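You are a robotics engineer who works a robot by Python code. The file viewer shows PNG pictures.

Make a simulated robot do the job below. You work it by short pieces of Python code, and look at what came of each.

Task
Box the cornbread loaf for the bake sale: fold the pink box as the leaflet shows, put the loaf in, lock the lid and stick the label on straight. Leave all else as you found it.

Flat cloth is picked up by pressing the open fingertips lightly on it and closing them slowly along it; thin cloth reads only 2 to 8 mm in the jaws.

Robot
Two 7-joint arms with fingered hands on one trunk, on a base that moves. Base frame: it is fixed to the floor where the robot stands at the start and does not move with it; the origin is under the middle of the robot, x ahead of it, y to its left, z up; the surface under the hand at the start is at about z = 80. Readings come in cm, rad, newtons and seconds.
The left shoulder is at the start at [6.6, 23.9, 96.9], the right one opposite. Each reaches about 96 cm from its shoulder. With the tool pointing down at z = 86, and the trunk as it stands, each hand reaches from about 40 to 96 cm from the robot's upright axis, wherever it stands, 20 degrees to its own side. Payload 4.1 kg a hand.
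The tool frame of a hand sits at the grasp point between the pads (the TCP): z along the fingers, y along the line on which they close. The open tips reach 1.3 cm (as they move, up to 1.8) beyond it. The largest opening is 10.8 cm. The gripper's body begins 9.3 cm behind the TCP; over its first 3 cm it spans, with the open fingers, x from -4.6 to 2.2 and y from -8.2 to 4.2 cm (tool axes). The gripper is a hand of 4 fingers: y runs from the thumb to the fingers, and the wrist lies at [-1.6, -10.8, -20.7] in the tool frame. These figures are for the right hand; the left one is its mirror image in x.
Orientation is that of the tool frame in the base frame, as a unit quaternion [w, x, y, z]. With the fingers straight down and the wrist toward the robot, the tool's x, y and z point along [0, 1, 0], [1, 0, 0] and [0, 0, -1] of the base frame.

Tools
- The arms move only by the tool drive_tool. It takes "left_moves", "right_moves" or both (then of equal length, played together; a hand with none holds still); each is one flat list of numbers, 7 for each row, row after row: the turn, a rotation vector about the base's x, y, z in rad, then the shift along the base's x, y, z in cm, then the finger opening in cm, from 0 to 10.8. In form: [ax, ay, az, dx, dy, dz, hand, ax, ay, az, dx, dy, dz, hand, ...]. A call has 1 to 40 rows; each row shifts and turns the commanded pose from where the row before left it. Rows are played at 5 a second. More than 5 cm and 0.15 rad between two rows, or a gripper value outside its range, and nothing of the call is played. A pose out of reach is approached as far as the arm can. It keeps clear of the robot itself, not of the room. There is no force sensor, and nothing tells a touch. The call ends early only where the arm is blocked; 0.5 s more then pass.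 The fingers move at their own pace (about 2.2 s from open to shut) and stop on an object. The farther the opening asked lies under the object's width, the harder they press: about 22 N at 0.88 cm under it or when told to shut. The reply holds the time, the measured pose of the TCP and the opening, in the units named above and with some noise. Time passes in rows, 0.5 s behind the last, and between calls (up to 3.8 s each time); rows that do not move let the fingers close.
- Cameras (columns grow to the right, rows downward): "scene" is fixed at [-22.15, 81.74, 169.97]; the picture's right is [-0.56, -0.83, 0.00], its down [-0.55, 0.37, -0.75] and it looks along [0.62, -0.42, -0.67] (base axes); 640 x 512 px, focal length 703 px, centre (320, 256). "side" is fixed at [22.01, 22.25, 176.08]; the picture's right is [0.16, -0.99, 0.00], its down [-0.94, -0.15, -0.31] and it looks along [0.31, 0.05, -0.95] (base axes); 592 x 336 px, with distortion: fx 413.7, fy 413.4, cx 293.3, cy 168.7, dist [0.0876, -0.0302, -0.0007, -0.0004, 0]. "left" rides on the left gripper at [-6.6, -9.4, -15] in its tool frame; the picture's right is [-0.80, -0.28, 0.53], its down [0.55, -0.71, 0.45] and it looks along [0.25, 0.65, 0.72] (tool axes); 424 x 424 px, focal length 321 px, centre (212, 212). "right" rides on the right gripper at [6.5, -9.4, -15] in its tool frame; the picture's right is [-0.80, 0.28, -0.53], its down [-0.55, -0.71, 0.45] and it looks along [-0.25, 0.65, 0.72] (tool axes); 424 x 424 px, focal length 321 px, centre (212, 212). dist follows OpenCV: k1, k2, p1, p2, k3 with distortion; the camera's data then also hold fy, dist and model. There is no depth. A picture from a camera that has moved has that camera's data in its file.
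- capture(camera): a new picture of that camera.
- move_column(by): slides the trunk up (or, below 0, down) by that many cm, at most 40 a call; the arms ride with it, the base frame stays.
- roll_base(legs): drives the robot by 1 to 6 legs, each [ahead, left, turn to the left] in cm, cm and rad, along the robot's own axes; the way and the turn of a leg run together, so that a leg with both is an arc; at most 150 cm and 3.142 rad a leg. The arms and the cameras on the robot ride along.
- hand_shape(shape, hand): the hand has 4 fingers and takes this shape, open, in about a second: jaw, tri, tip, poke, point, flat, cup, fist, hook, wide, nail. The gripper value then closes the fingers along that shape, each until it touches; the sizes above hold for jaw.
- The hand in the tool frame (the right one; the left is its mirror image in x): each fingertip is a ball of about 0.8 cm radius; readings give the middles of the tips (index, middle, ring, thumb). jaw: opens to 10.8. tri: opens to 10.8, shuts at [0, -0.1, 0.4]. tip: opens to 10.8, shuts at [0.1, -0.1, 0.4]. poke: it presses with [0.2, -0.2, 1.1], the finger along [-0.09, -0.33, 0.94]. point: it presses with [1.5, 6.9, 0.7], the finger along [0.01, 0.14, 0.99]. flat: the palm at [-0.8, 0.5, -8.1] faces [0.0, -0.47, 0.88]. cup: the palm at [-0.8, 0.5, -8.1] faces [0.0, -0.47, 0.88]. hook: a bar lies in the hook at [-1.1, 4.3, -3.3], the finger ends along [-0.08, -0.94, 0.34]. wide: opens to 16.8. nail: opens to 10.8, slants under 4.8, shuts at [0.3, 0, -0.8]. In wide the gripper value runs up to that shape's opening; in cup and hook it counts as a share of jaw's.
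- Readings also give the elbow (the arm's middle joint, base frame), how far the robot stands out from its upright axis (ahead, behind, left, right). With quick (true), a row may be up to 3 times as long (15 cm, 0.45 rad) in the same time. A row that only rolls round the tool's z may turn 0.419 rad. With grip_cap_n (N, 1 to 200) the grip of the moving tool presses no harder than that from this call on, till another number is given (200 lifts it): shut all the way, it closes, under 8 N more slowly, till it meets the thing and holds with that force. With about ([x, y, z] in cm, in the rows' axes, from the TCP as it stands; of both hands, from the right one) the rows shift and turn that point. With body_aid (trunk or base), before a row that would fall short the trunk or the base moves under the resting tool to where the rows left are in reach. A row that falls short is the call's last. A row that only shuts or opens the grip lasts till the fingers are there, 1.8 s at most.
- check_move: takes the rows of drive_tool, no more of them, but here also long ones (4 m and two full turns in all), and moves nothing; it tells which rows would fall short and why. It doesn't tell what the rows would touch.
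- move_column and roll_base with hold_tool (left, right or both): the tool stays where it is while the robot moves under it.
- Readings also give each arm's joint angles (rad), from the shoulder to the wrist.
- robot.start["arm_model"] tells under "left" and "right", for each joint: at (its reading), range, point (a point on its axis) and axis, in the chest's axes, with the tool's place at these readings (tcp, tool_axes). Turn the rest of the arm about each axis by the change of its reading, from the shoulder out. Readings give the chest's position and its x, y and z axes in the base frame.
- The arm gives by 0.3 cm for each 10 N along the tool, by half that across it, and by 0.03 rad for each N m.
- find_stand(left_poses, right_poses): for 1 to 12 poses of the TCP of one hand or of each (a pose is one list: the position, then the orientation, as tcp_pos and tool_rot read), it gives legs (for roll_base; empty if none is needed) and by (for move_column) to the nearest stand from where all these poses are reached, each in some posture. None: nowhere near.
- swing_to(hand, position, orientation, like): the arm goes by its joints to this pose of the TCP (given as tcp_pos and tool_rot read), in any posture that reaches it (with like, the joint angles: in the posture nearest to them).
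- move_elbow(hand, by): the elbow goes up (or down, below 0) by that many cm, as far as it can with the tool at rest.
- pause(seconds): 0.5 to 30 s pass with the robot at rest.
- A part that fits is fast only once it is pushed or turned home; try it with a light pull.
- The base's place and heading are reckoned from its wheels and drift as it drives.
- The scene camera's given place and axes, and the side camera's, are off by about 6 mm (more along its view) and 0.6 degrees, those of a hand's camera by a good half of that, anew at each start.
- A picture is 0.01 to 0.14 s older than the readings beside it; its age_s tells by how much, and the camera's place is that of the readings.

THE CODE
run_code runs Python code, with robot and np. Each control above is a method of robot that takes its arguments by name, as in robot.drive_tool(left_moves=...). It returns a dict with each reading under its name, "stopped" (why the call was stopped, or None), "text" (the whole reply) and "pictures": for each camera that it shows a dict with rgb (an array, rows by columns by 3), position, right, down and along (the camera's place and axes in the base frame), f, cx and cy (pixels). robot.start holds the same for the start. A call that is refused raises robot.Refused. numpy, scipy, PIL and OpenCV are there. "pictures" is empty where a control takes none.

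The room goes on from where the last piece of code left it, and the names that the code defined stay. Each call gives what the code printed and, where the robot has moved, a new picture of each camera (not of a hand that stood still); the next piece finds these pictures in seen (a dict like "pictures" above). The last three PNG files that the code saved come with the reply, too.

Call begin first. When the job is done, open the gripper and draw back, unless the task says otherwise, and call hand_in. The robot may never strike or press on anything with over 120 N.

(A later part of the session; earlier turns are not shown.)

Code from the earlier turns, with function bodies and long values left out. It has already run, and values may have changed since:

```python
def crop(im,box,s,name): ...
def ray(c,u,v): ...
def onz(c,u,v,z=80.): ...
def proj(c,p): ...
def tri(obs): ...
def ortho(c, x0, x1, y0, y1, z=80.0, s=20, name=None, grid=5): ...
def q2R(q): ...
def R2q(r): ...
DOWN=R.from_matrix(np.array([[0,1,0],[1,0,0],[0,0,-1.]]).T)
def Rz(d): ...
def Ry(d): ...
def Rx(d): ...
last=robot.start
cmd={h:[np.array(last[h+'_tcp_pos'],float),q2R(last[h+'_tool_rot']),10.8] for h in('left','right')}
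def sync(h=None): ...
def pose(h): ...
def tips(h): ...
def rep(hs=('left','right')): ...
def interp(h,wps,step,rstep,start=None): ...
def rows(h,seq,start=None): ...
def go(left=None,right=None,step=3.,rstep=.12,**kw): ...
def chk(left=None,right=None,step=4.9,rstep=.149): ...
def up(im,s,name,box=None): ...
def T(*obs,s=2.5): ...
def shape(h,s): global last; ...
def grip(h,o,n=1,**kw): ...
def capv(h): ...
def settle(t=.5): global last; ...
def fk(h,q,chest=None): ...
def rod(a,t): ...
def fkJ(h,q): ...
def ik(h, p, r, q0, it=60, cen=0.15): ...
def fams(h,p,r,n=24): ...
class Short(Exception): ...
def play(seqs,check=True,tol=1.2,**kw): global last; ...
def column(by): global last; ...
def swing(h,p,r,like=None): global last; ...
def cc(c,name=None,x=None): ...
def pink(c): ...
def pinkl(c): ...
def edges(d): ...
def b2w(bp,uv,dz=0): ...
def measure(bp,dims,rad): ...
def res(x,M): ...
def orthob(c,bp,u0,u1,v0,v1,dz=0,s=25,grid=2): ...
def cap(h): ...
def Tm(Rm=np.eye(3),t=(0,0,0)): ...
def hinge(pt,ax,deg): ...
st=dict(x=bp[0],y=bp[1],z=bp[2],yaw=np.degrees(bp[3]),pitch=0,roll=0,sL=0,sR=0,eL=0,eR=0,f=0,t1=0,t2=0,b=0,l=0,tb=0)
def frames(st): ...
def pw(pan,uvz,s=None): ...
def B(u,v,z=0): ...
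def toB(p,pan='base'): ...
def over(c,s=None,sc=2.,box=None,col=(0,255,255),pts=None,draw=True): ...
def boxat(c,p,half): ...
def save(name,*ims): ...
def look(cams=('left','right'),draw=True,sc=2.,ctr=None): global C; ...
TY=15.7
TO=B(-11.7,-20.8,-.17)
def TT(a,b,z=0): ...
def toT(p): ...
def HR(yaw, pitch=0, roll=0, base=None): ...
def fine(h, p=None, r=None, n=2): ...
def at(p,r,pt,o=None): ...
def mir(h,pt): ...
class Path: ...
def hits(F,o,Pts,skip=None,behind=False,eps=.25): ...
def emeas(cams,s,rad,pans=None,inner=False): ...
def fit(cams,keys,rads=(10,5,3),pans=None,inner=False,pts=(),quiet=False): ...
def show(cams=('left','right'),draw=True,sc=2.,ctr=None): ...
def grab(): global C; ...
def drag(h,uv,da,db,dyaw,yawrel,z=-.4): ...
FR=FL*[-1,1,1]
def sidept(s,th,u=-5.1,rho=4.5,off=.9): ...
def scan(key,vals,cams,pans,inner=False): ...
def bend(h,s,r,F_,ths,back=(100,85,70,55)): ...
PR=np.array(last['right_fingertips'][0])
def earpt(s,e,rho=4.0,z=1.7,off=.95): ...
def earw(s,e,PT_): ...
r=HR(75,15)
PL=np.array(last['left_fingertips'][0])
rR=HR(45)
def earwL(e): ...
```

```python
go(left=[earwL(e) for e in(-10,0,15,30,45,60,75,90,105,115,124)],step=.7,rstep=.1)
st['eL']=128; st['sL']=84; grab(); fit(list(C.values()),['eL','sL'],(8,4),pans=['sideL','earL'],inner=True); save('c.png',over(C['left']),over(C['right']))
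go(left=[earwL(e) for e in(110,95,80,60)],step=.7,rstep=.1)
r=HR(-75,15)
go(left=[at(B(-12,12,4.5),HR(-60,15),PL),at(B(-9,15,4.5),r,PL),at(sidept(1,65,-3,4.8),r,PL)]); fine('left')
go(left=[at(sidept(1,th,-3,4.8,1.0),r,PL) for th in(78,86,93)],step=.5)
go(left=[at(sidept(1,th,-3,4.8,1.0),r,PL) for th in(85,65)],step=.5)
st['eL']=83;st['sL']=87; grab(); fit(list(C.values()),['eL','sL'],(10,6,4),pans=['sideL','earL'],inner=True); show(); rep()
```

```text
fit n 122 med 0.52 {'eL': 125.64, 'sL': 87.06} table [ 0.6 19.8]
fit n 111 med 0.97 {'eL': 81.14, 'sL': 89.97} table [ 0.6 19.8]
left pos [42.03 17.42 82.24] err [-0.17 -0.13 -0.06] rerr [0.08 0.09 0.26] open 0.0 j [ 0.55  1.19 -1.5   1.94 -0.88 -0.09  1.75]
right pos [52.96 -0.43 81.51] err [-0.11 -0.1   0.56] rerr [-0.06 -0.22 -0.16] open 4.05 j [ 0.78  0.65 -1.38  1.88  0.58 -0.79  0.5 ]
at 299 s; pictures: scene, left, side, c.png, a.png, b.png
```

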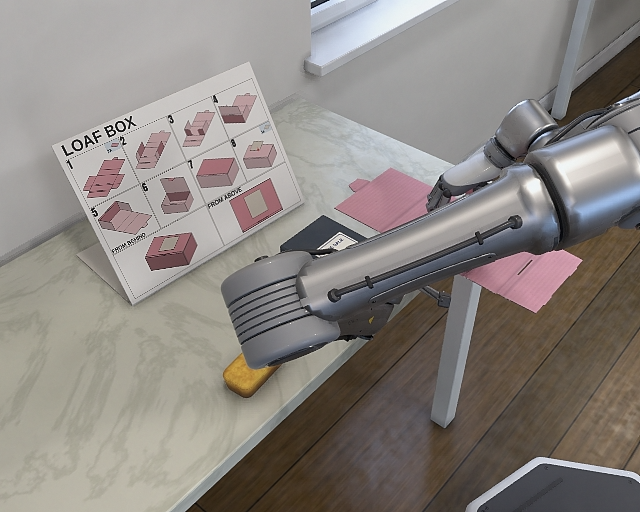

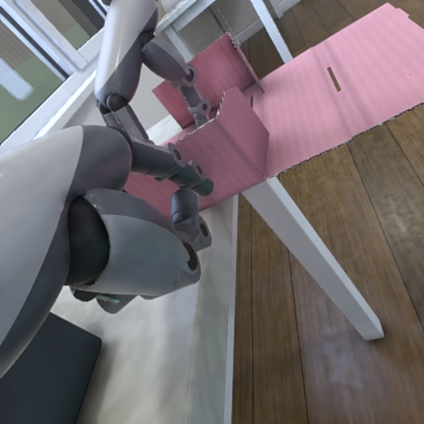

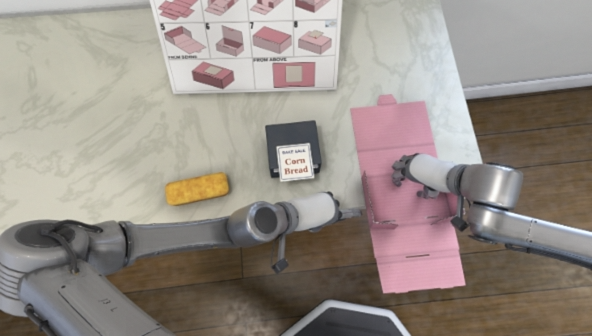

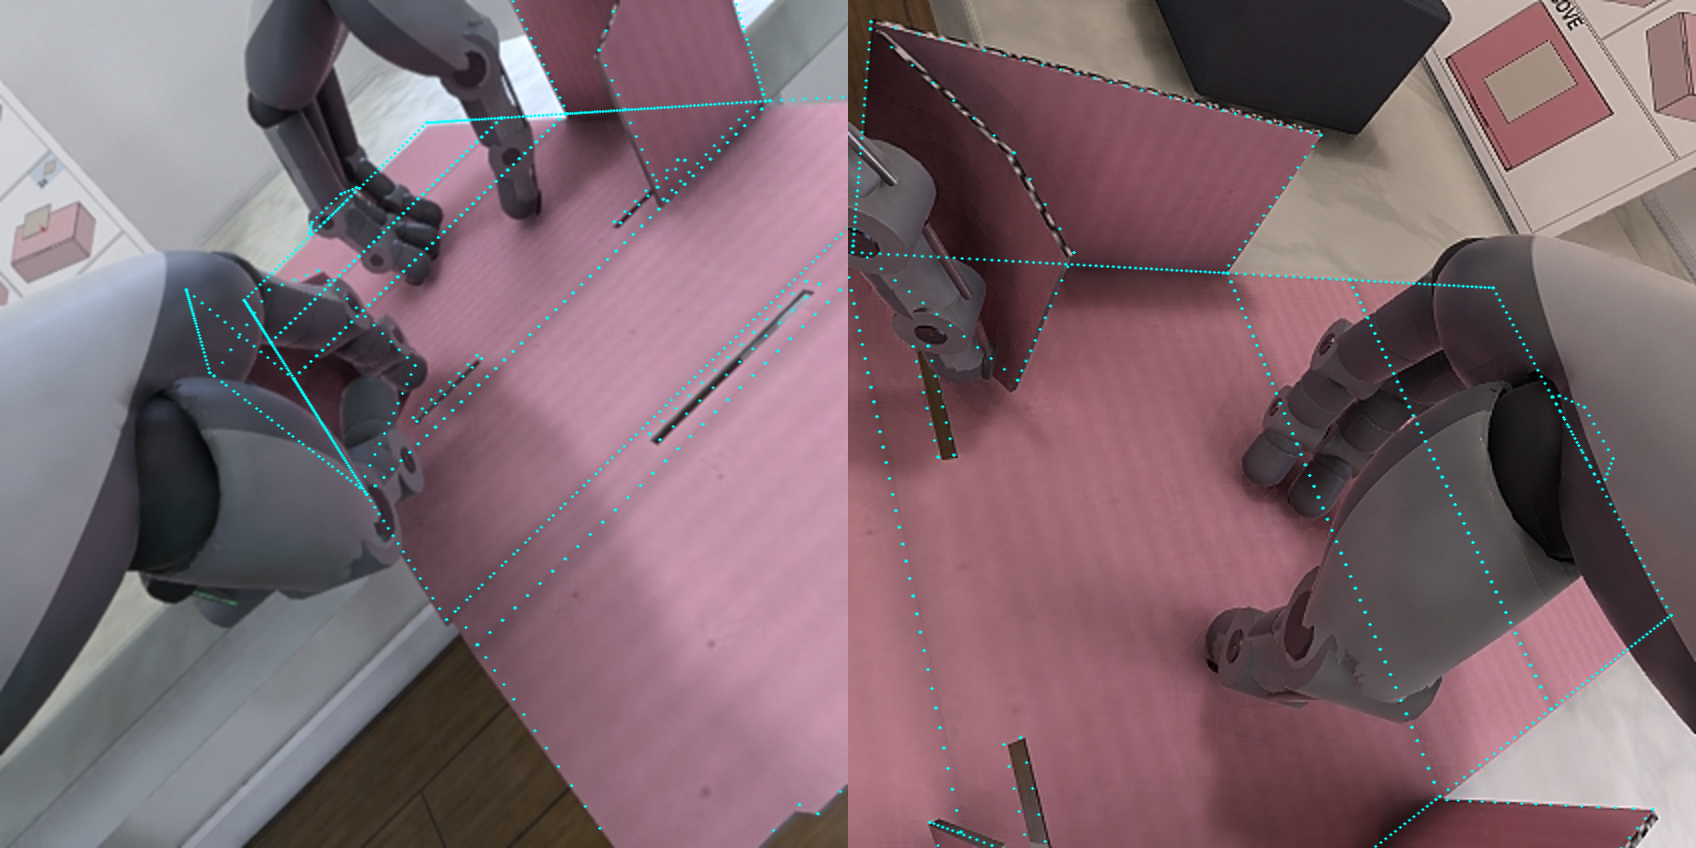

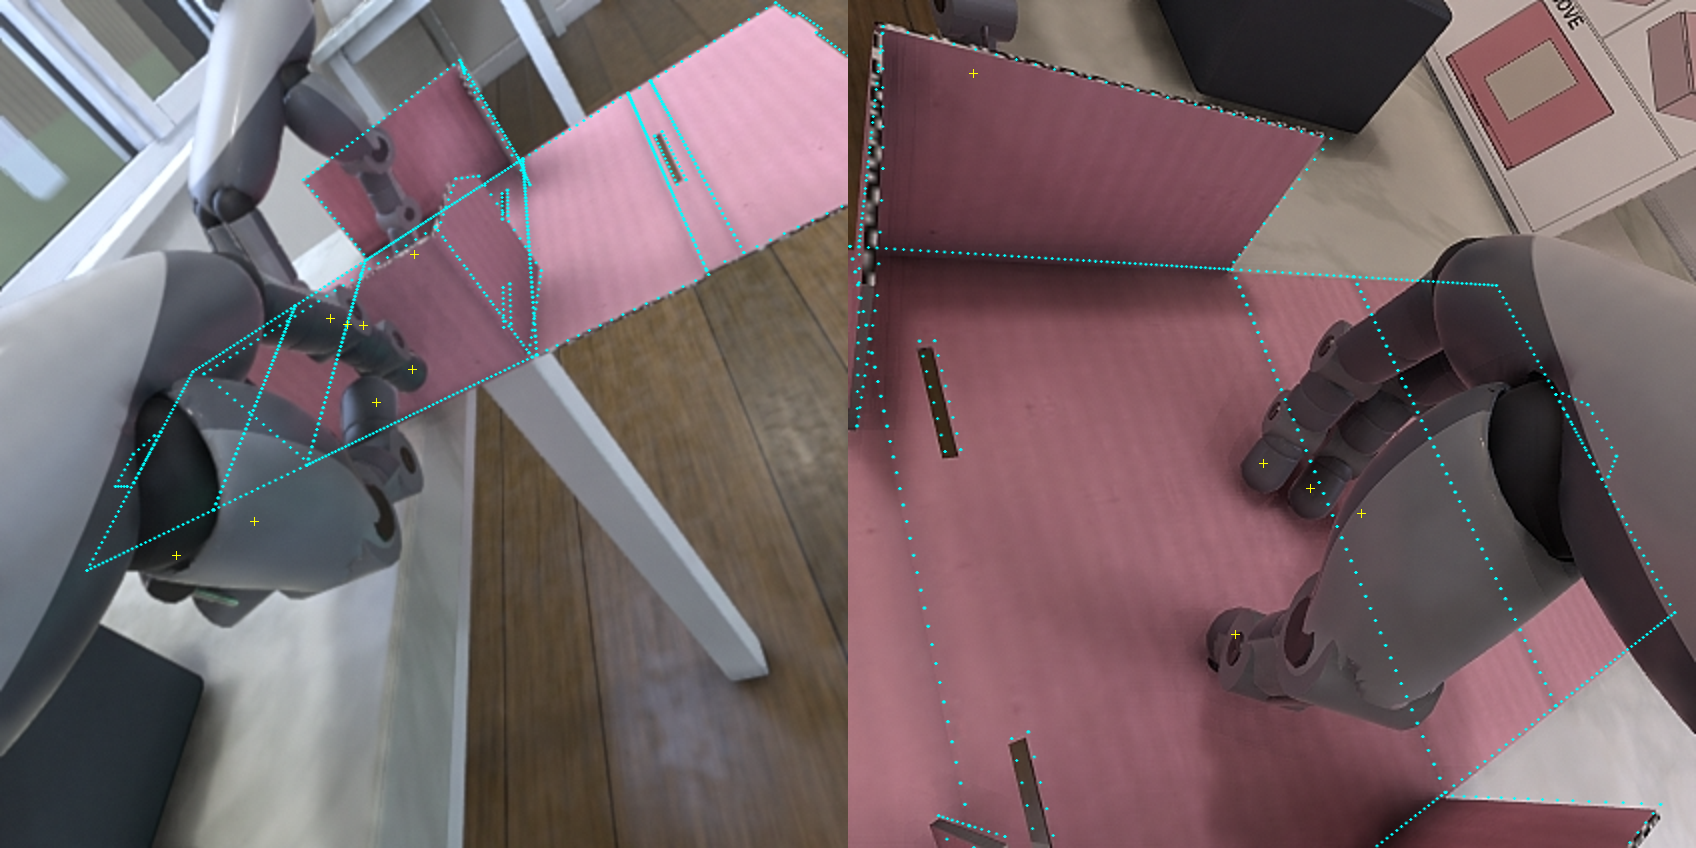

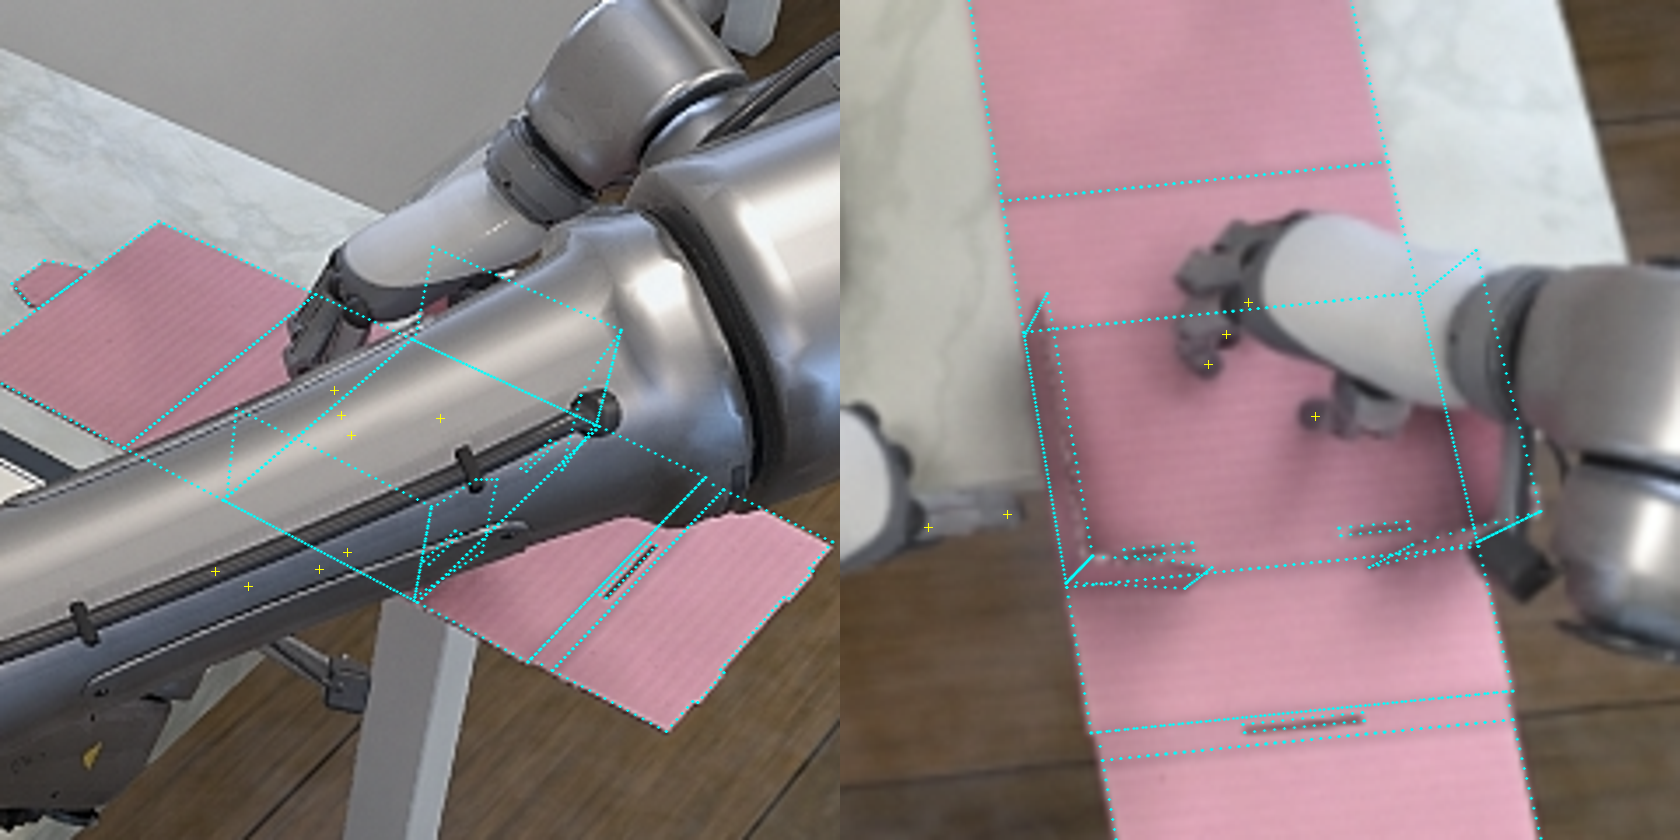

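```python
go(left=[at(B(-6,16,16),HR(-70,5),PL)])
go(right=[(cmd['right'][0]+[0,0,2],None)],step=.5)
go(right=[(cmd['right'][0]+[0,0,13],None),(B(-8,-14,17),HR(30))])
shape('right','flat')
grab(); st['sL']=87; fit(list(C.values()),['x','y','yaw','sL','sR','eL','eR','f'],(5,3),inner=True)
last=robot.roll_base(legs=[[-16,0,0]]); sync(); print(last['text'])
shape('left','tip'); grip('left',4)
go(left=[(B(-4,14,17),HR(-50))],right=[(B(-10,-14,16),HR(30))]); rep()
grab(); show()
```

```text
fit n 1263 med 0.68 {'x': 50.21, 'y': -0.05, 'yaw': 15.61, 'sL': 88.2, 'sR': 87.6, 'eL': 82.09, 'eR': 82.36, 'f': -1.1} table [ 0.35 19.9 ]
t: 308.1
left_tcp_pos: [21.88, 19.92, 95.52]
left_tool_rot: [0.039, 0.952, 0.304, 0.013]
left_opening: 0.0
left_shape: point
left_fingertips: [[-1.53, 6.69, 0.01], [1.09, -0.79, -6.07], [2.72, -0.95, -6.76], [-1.11, 3.38, -2.88]]
left_joint angles: [1.281, 1.447, -2.236, 2.457, -0.38, -0.436, 1.525]
left_elbow: [9.84, 57.8, 134.74]
right_tcp_pos: [30.5, -15.6, 97.38]
right_tool_rot: [-0.001, 0.38, 0.925, 0.002]
right_opening: 0.0
right_shape: flat
right_fingertips: [[1.24, 10.42, -2.59], [-1.08, 11.49, -2.03], [-3.47, 10.62, -2.62], [1.37, 5.35, -3.02]]
right_joint angles: [0.698, 1.182, -1.164, 2.484, 0.599, -0.981, 0.791]
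right_elbow: [10.53, -55.88, 119.78]
trunk travel left (down, up): [-80.5, 13.5]
robot x, y, heading: [-16.17, 0.21, -0.004]
stands out: [57.6, 28.9, 66.3, 62.6]
chest position: [-15.44, 0.26, 129.84]
chest axes: [[1.0, -0.0016, -0.0031], [0.0016, 1.0, -0.0003], [0.0031, 0.0003, 1.0]]
left pos [42.49 12.55 97.16] err [-0.1   0.19 -0.01] rerr [-0.   -0.   -0.07] open 3.93 j [ 1.61  1.01 -2.18  2.1   0.27 -0.55  1.71]
right pos [ 44.49 -16.43  96.3 ] err [ 0.14 -0.21  0.13] rerr [-0.04 -0.11 -0.02] open 0.0 j [ 0.89  1.06 -1.18  2.07  0.9  -0.84  0.53]
at 314 s; pictures: scene, right, left, side, a.png, b.png
```

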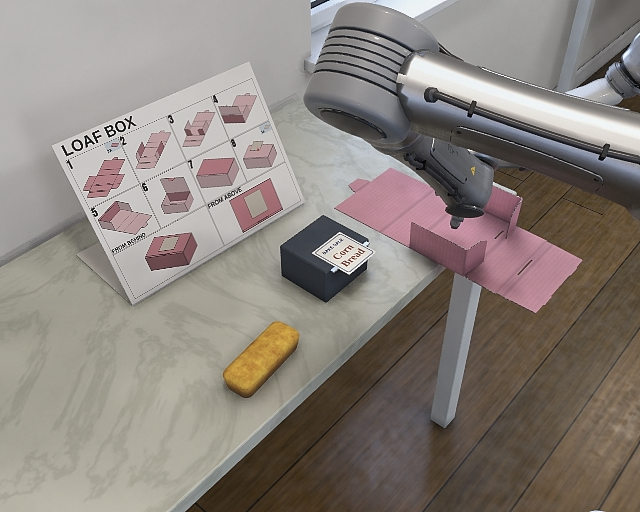

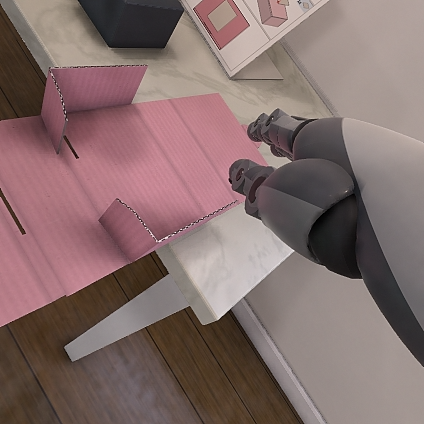

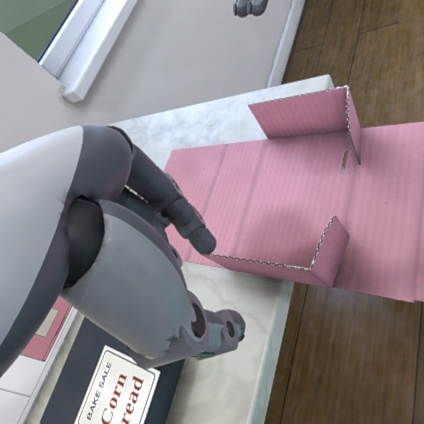

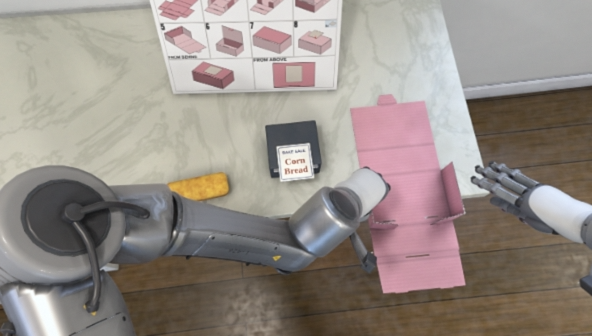

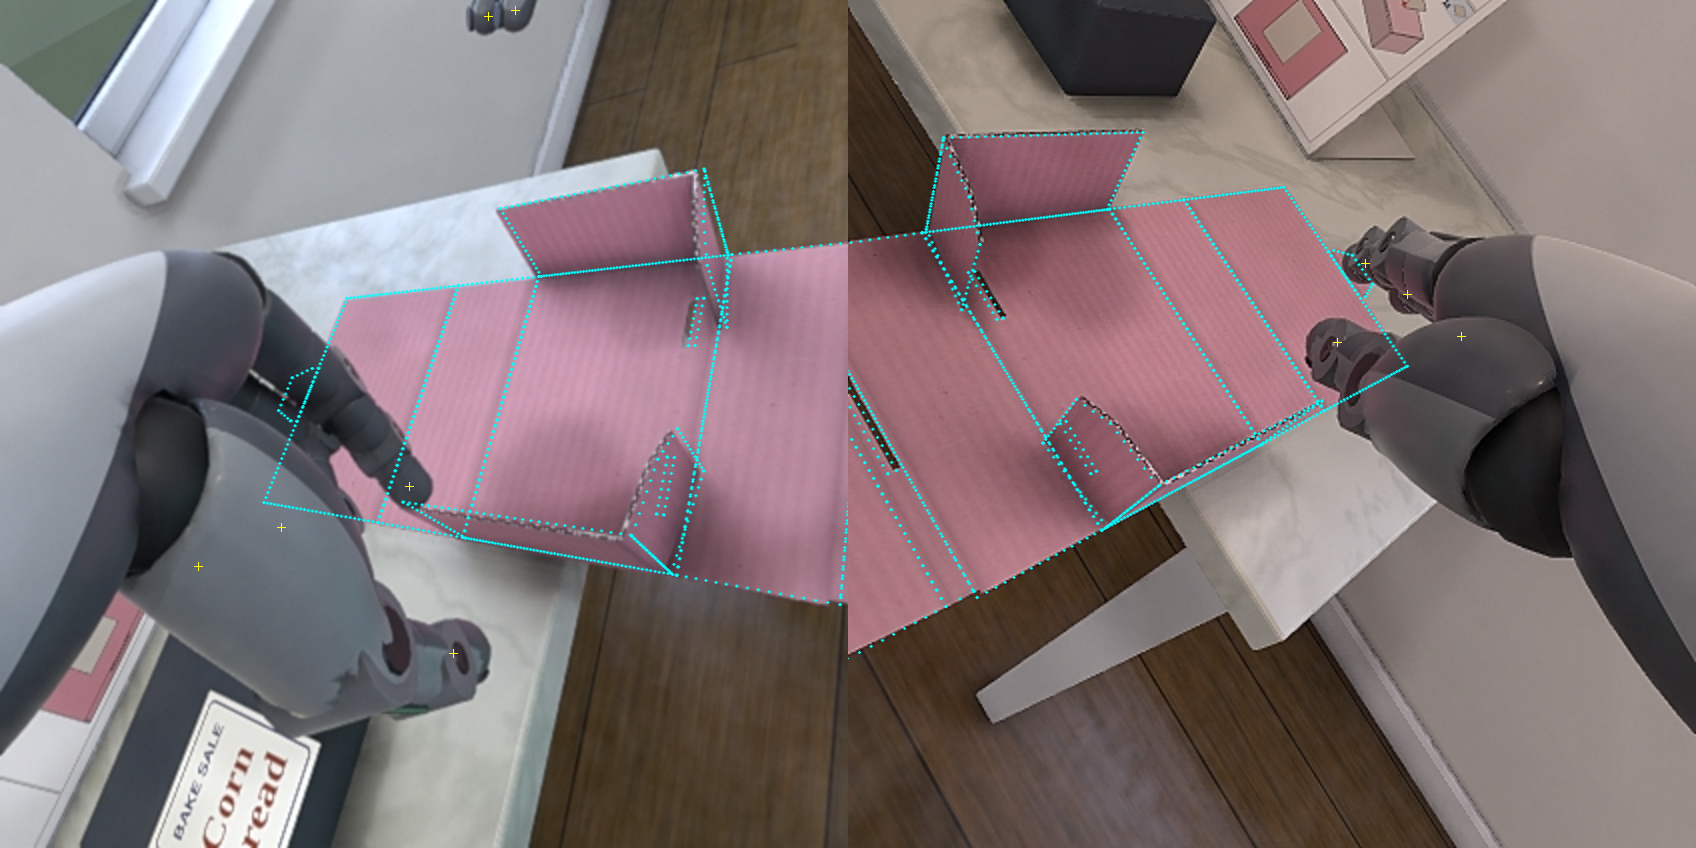

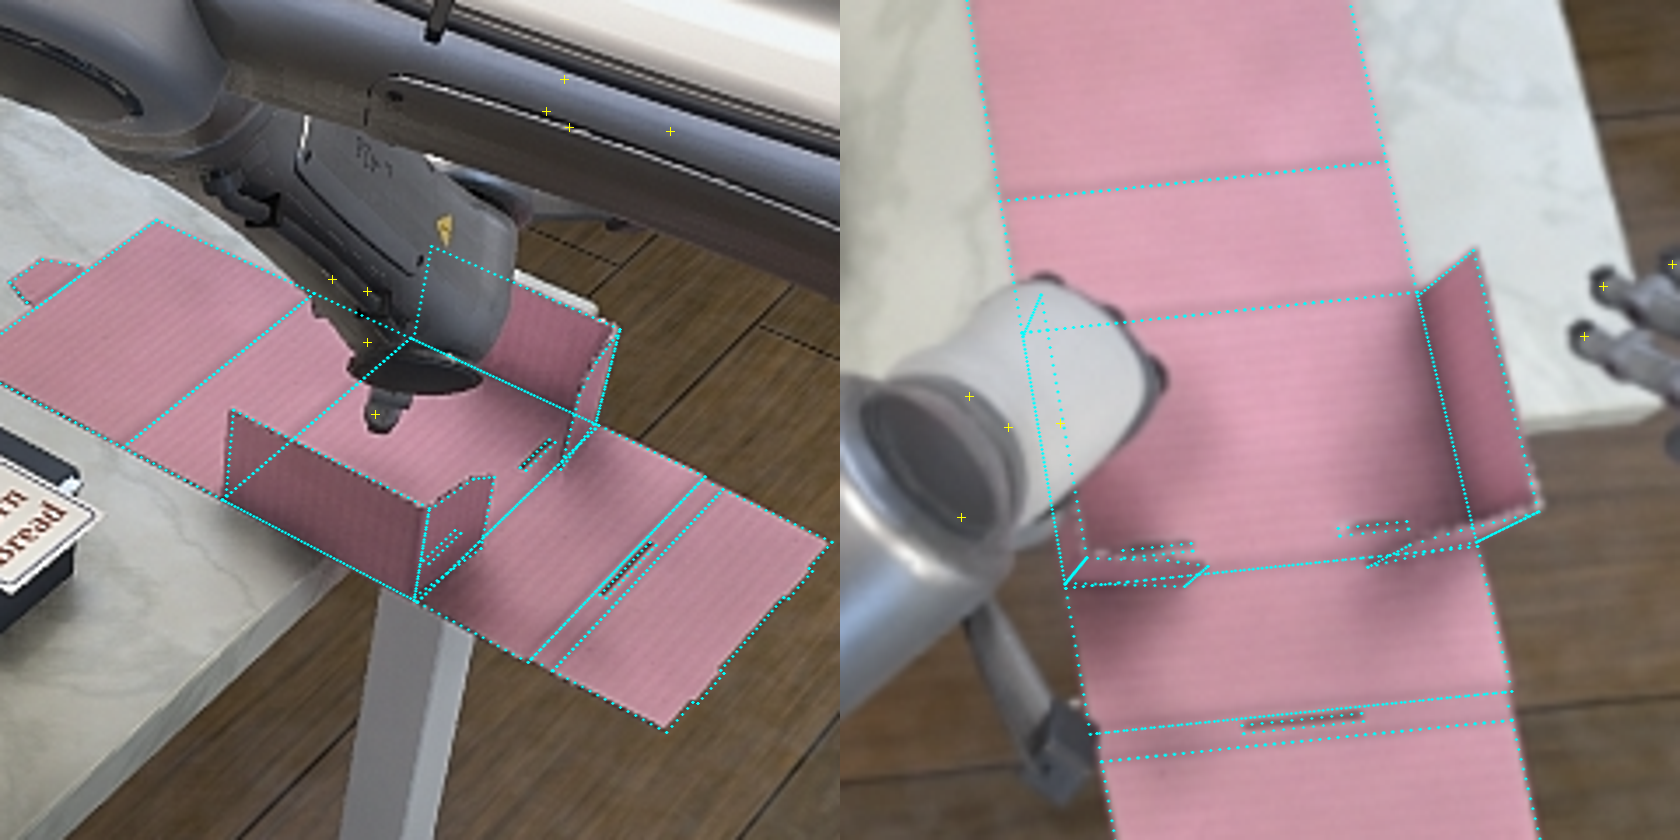

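```python
WOFF=np.eye(4)
def cap(h):
    c=cc(dict(robot.capture(camera=h)['pictures'][h]),h)
    if h in('scene','side'):
        c['position']=WOFF[:3,:3]@c['position']+WOFF[:3,3]
        for k in('right','down','along'): c[k]=WOFF[:3,:3]@c[k]
    return c
def reg(pans,inner=False):
    global WOFF,TO,TY
    fit([C['side'],C['scene']],['x','y','yaw'],(5,3),pans=pans,inner=inner); A=frames(st)['base']
    fit([C['left'],C['right']],['x','y','yaw'],(6,4,3),pans=pans,inner=inner); Bm=frames(st)['base']
    D=Bm@np.linalg.inv(A); WOFF=D@WOFF; TO=D[:3,:3]@TO+D[:3,3]; TY+=np.degrees(np.arctan2(D[1,0],D[0,0]))
FLAT=['base','back','lid','tab','front','inner']
reg(FLAT)
rL=HR(-90,0,0); 
# lean the wrist toward the lid
rL=Rz(st['yaw'])*Ry(10)*Rz(-90)*DOWN
print(rL.apply([0,0,-10])@Rz(st['yaw']).as_matrix(),last['left_fingertips'])
go(left=[(B(3.5,1,14),rL),(B(3.5,1,3),rL)]); fine('left'); print(toB(tips('left')))
go(left=[(B(3.5,1,.78),rL)],step=.5); print(toB(tips('left')),pose('left')[0]-cmd['left'][0])
rR=HR(25)
go(right=[at(B(-20,-12,12),rR,FR),at(B(-24,-2,5),rR,FR),at(B(-24,-1,-3.8),rR,FR)]); fine('right'); print(toB(tips('right')))
grab(); fit(list(C.values()),['x','y','yaw'],(5,3),pans=FLAT); show(ctr=B(-6,0,3)); rep()
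```

```text
fit n 287 med 0.14 {'x': 50.38, 'y': -0.05, 'yaw': 15.55} table [ 0.51 19.86]
fit n 160 med 0.20 {'x': 50.47, 'y': 0.11, 'yaw': 15.72} table [ 0.65 19.99]
[ 1.74 -0.    9.85] [[-0.04, 2.74, 0.34], [1.01, -0.43, -5.08], [2.74, -0.79, -5.98], [0.28, -2.81, 0.28]]
[[ 3.41 -1.92  2.7 ]
 [ 5.41  1.22  7.87]
 [ 7.27  1.57  8.45]
 [ 3.76  3.62  2.73]]
[[ 3.37 -1.74  1.04]
 [ 5.36  1.4   6.21]
 [ 7.22  1.75  6.8 ]
 [ 3.71  3.81  1.07]] [-0.02 -0.    0.6 ]
[[-25.79   0.83  -3.36]
 [-23.84  -0.82  -3.92]
 [-23.61  -3.35  -3.32]
 [-30.44  -1.2   -2.93]]
fit n 305 med 0.25 {'x': 50.52, 'y': 0.1, 'yaw': 15.73} table [ 0.55 19.84]
left pos [53.61  1.96 81.4 ] err [ 0.04 -0.06  0.45] rerr [ 0.41  0.13 -0.29] open 3.85 j [ 1.3   0.35 -2.21  0.71  0.08  0.73  1.59]
right pos [ 18.35 -13.83  74.23] err [-0.02  0.12 -0.04] rerr [-0.15 -0.06  0.1 ] open 0.0 j [ 0.11  0.87 -1.26  2.13 -0.13 -0.83  0.83]
at 325 s; pictures: scene, right, left, side, a.png, b.png
```

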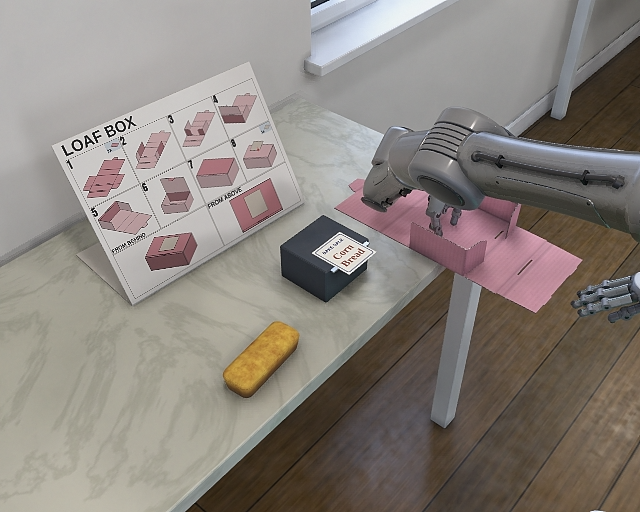

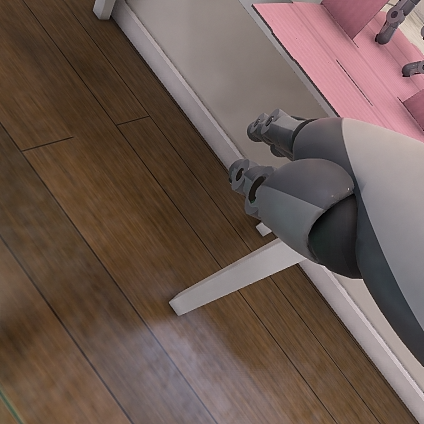

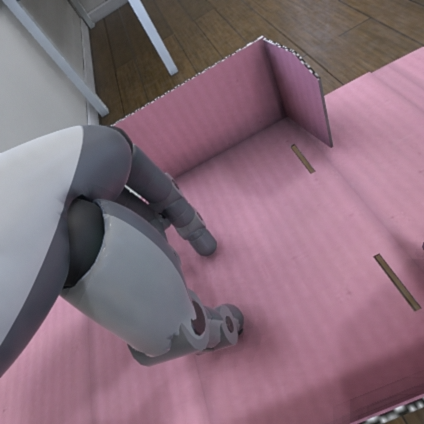

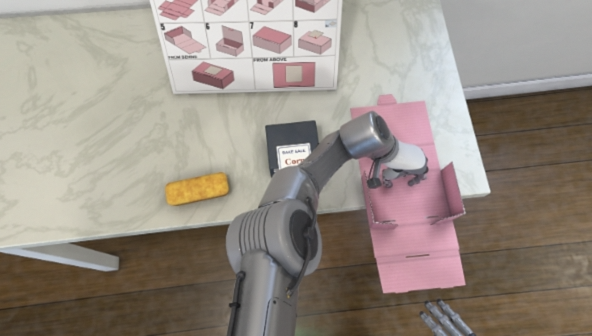

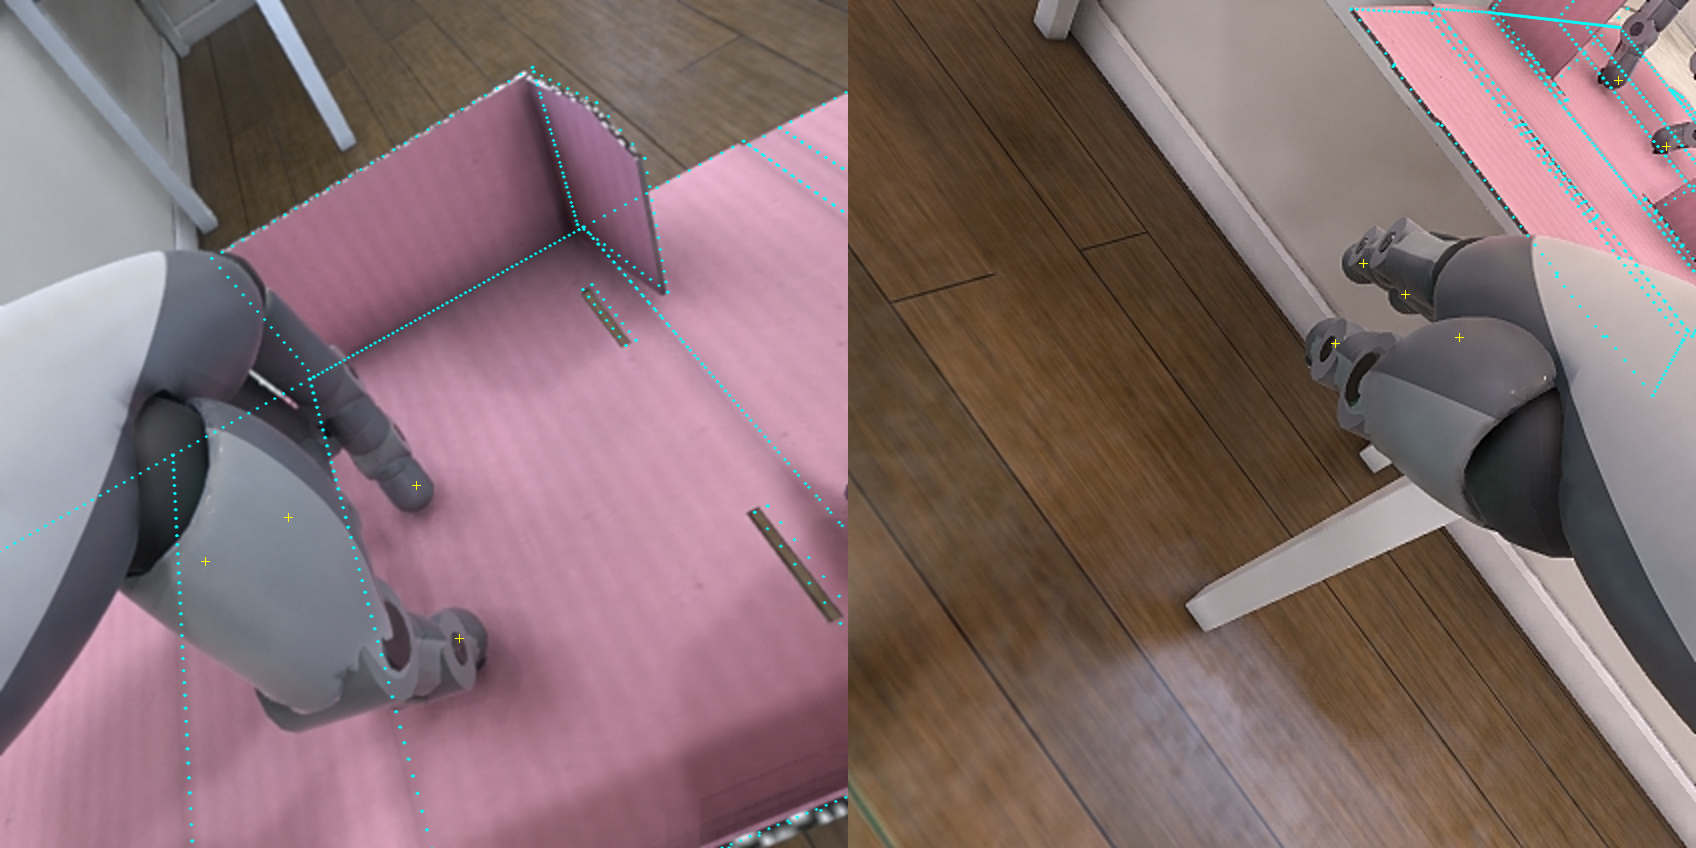

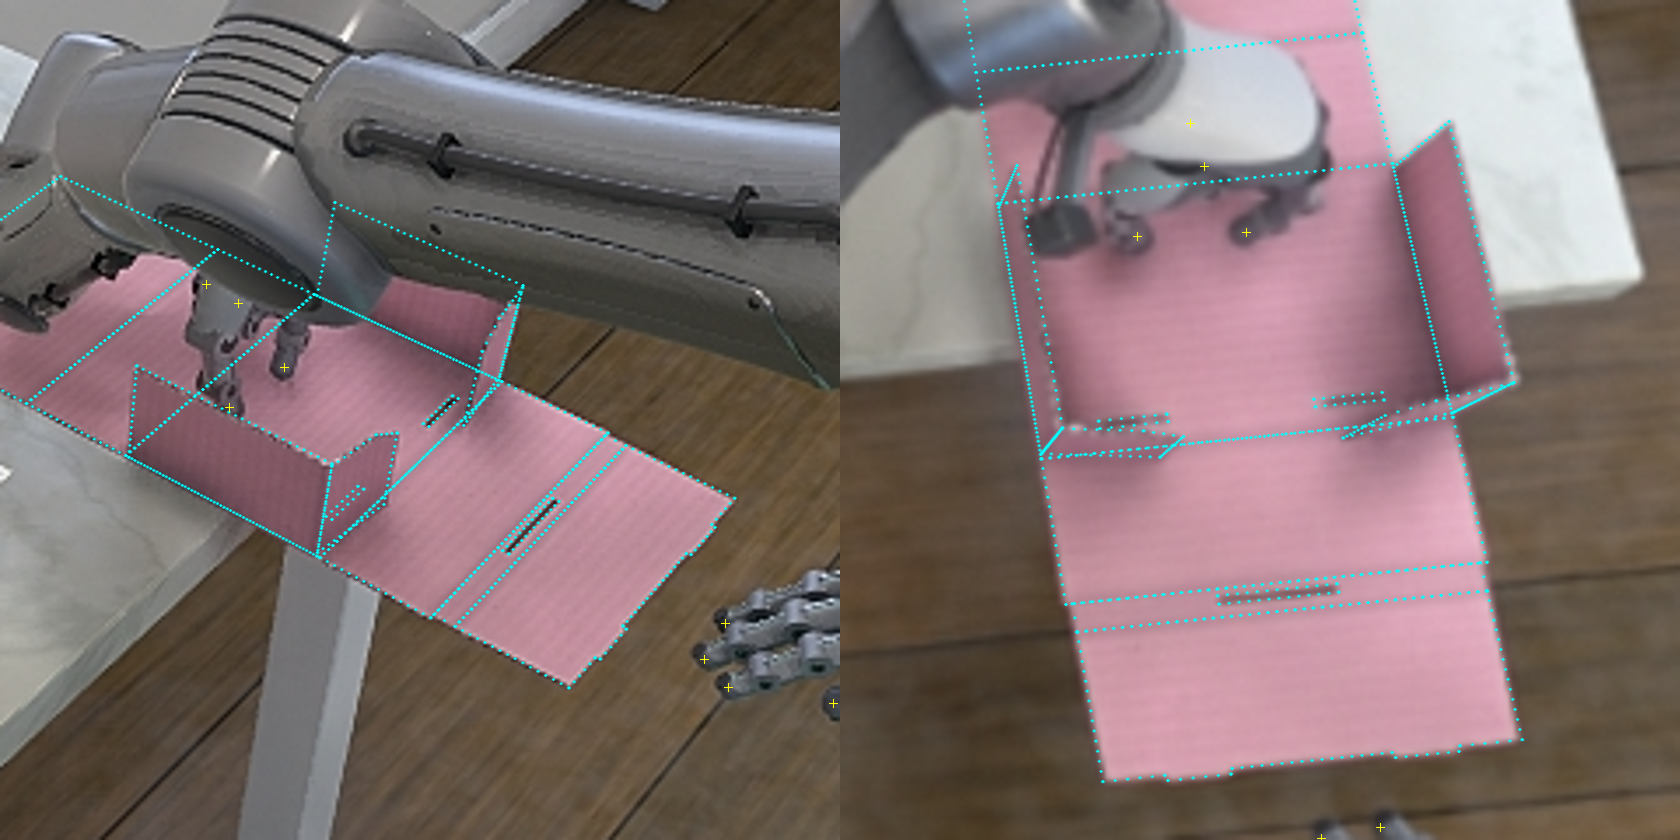

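```python
def frontpt(psi,rho=11.3,v=-.5):
    t=np.radians(psi); return B(-6.2-rho*np.cos(t),v,rho*np.sin(t))
go(right=[at(B(-17.6,-.5,-3.8),rR,FR)],step=1.2)
go(right=[at(frontpt(p),rR,FR) for p in range(-10,61,10)],step=1.)
st.update(f=52,t1=15,t2=12); grab(); fit(list(C.values()),['f','t1','t2'],(15,8,4),pans=['front','top','inner'],inner=True); save('c.png',over(C['left']),over(C['right']))
go(right=[at(frontpt(p),rR,FR) for p in(70,78,86,92)],step=1.)
st.update(f=st['f']+31); grab(); fit(list(C.values()),['f','t1','t2'],(15,8,4),pans=['front','top','inner'],inner=True); show(ctr=B(-6,0,3)); rep(); print(toB(tips('right')))
```

```text
fit n 186 med 0.94 {'f': 64.0, 't1': -21.41, 't2': 37.21} table [ 0.55 19.84]
fit n 247 med 0.91 {'f': 92.74, 't1': 20.08, 't2': -11.22} table [ 0.55 19.84]
left pos [53.62  1.95 81.4 ] err [ 0.05 -0.07  0.45] rerr [ 0.41  0.13 -0.29] open 3.86 j [ 1.3   0.35 -2.21  0.71  0.08  0.72  1.59]
right pos [35.68 -8.38 89.41] err [-0.11  0.17  0.05] rerr [-0.25 -0.26  0.36] open 0.0 j [ 0.64  0.82 -1.17  2.19  0.44 -1.08  0.78]
[[ -7.7    1.45  11.83]
 [ -5.79  -0.22  11.35]
 [ -5.61  -2.85  11.91]
 [-12.34  -0.6   12.26]]
at 333 s; pictures: scene, right, side, c.png, a.png, b.png
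```

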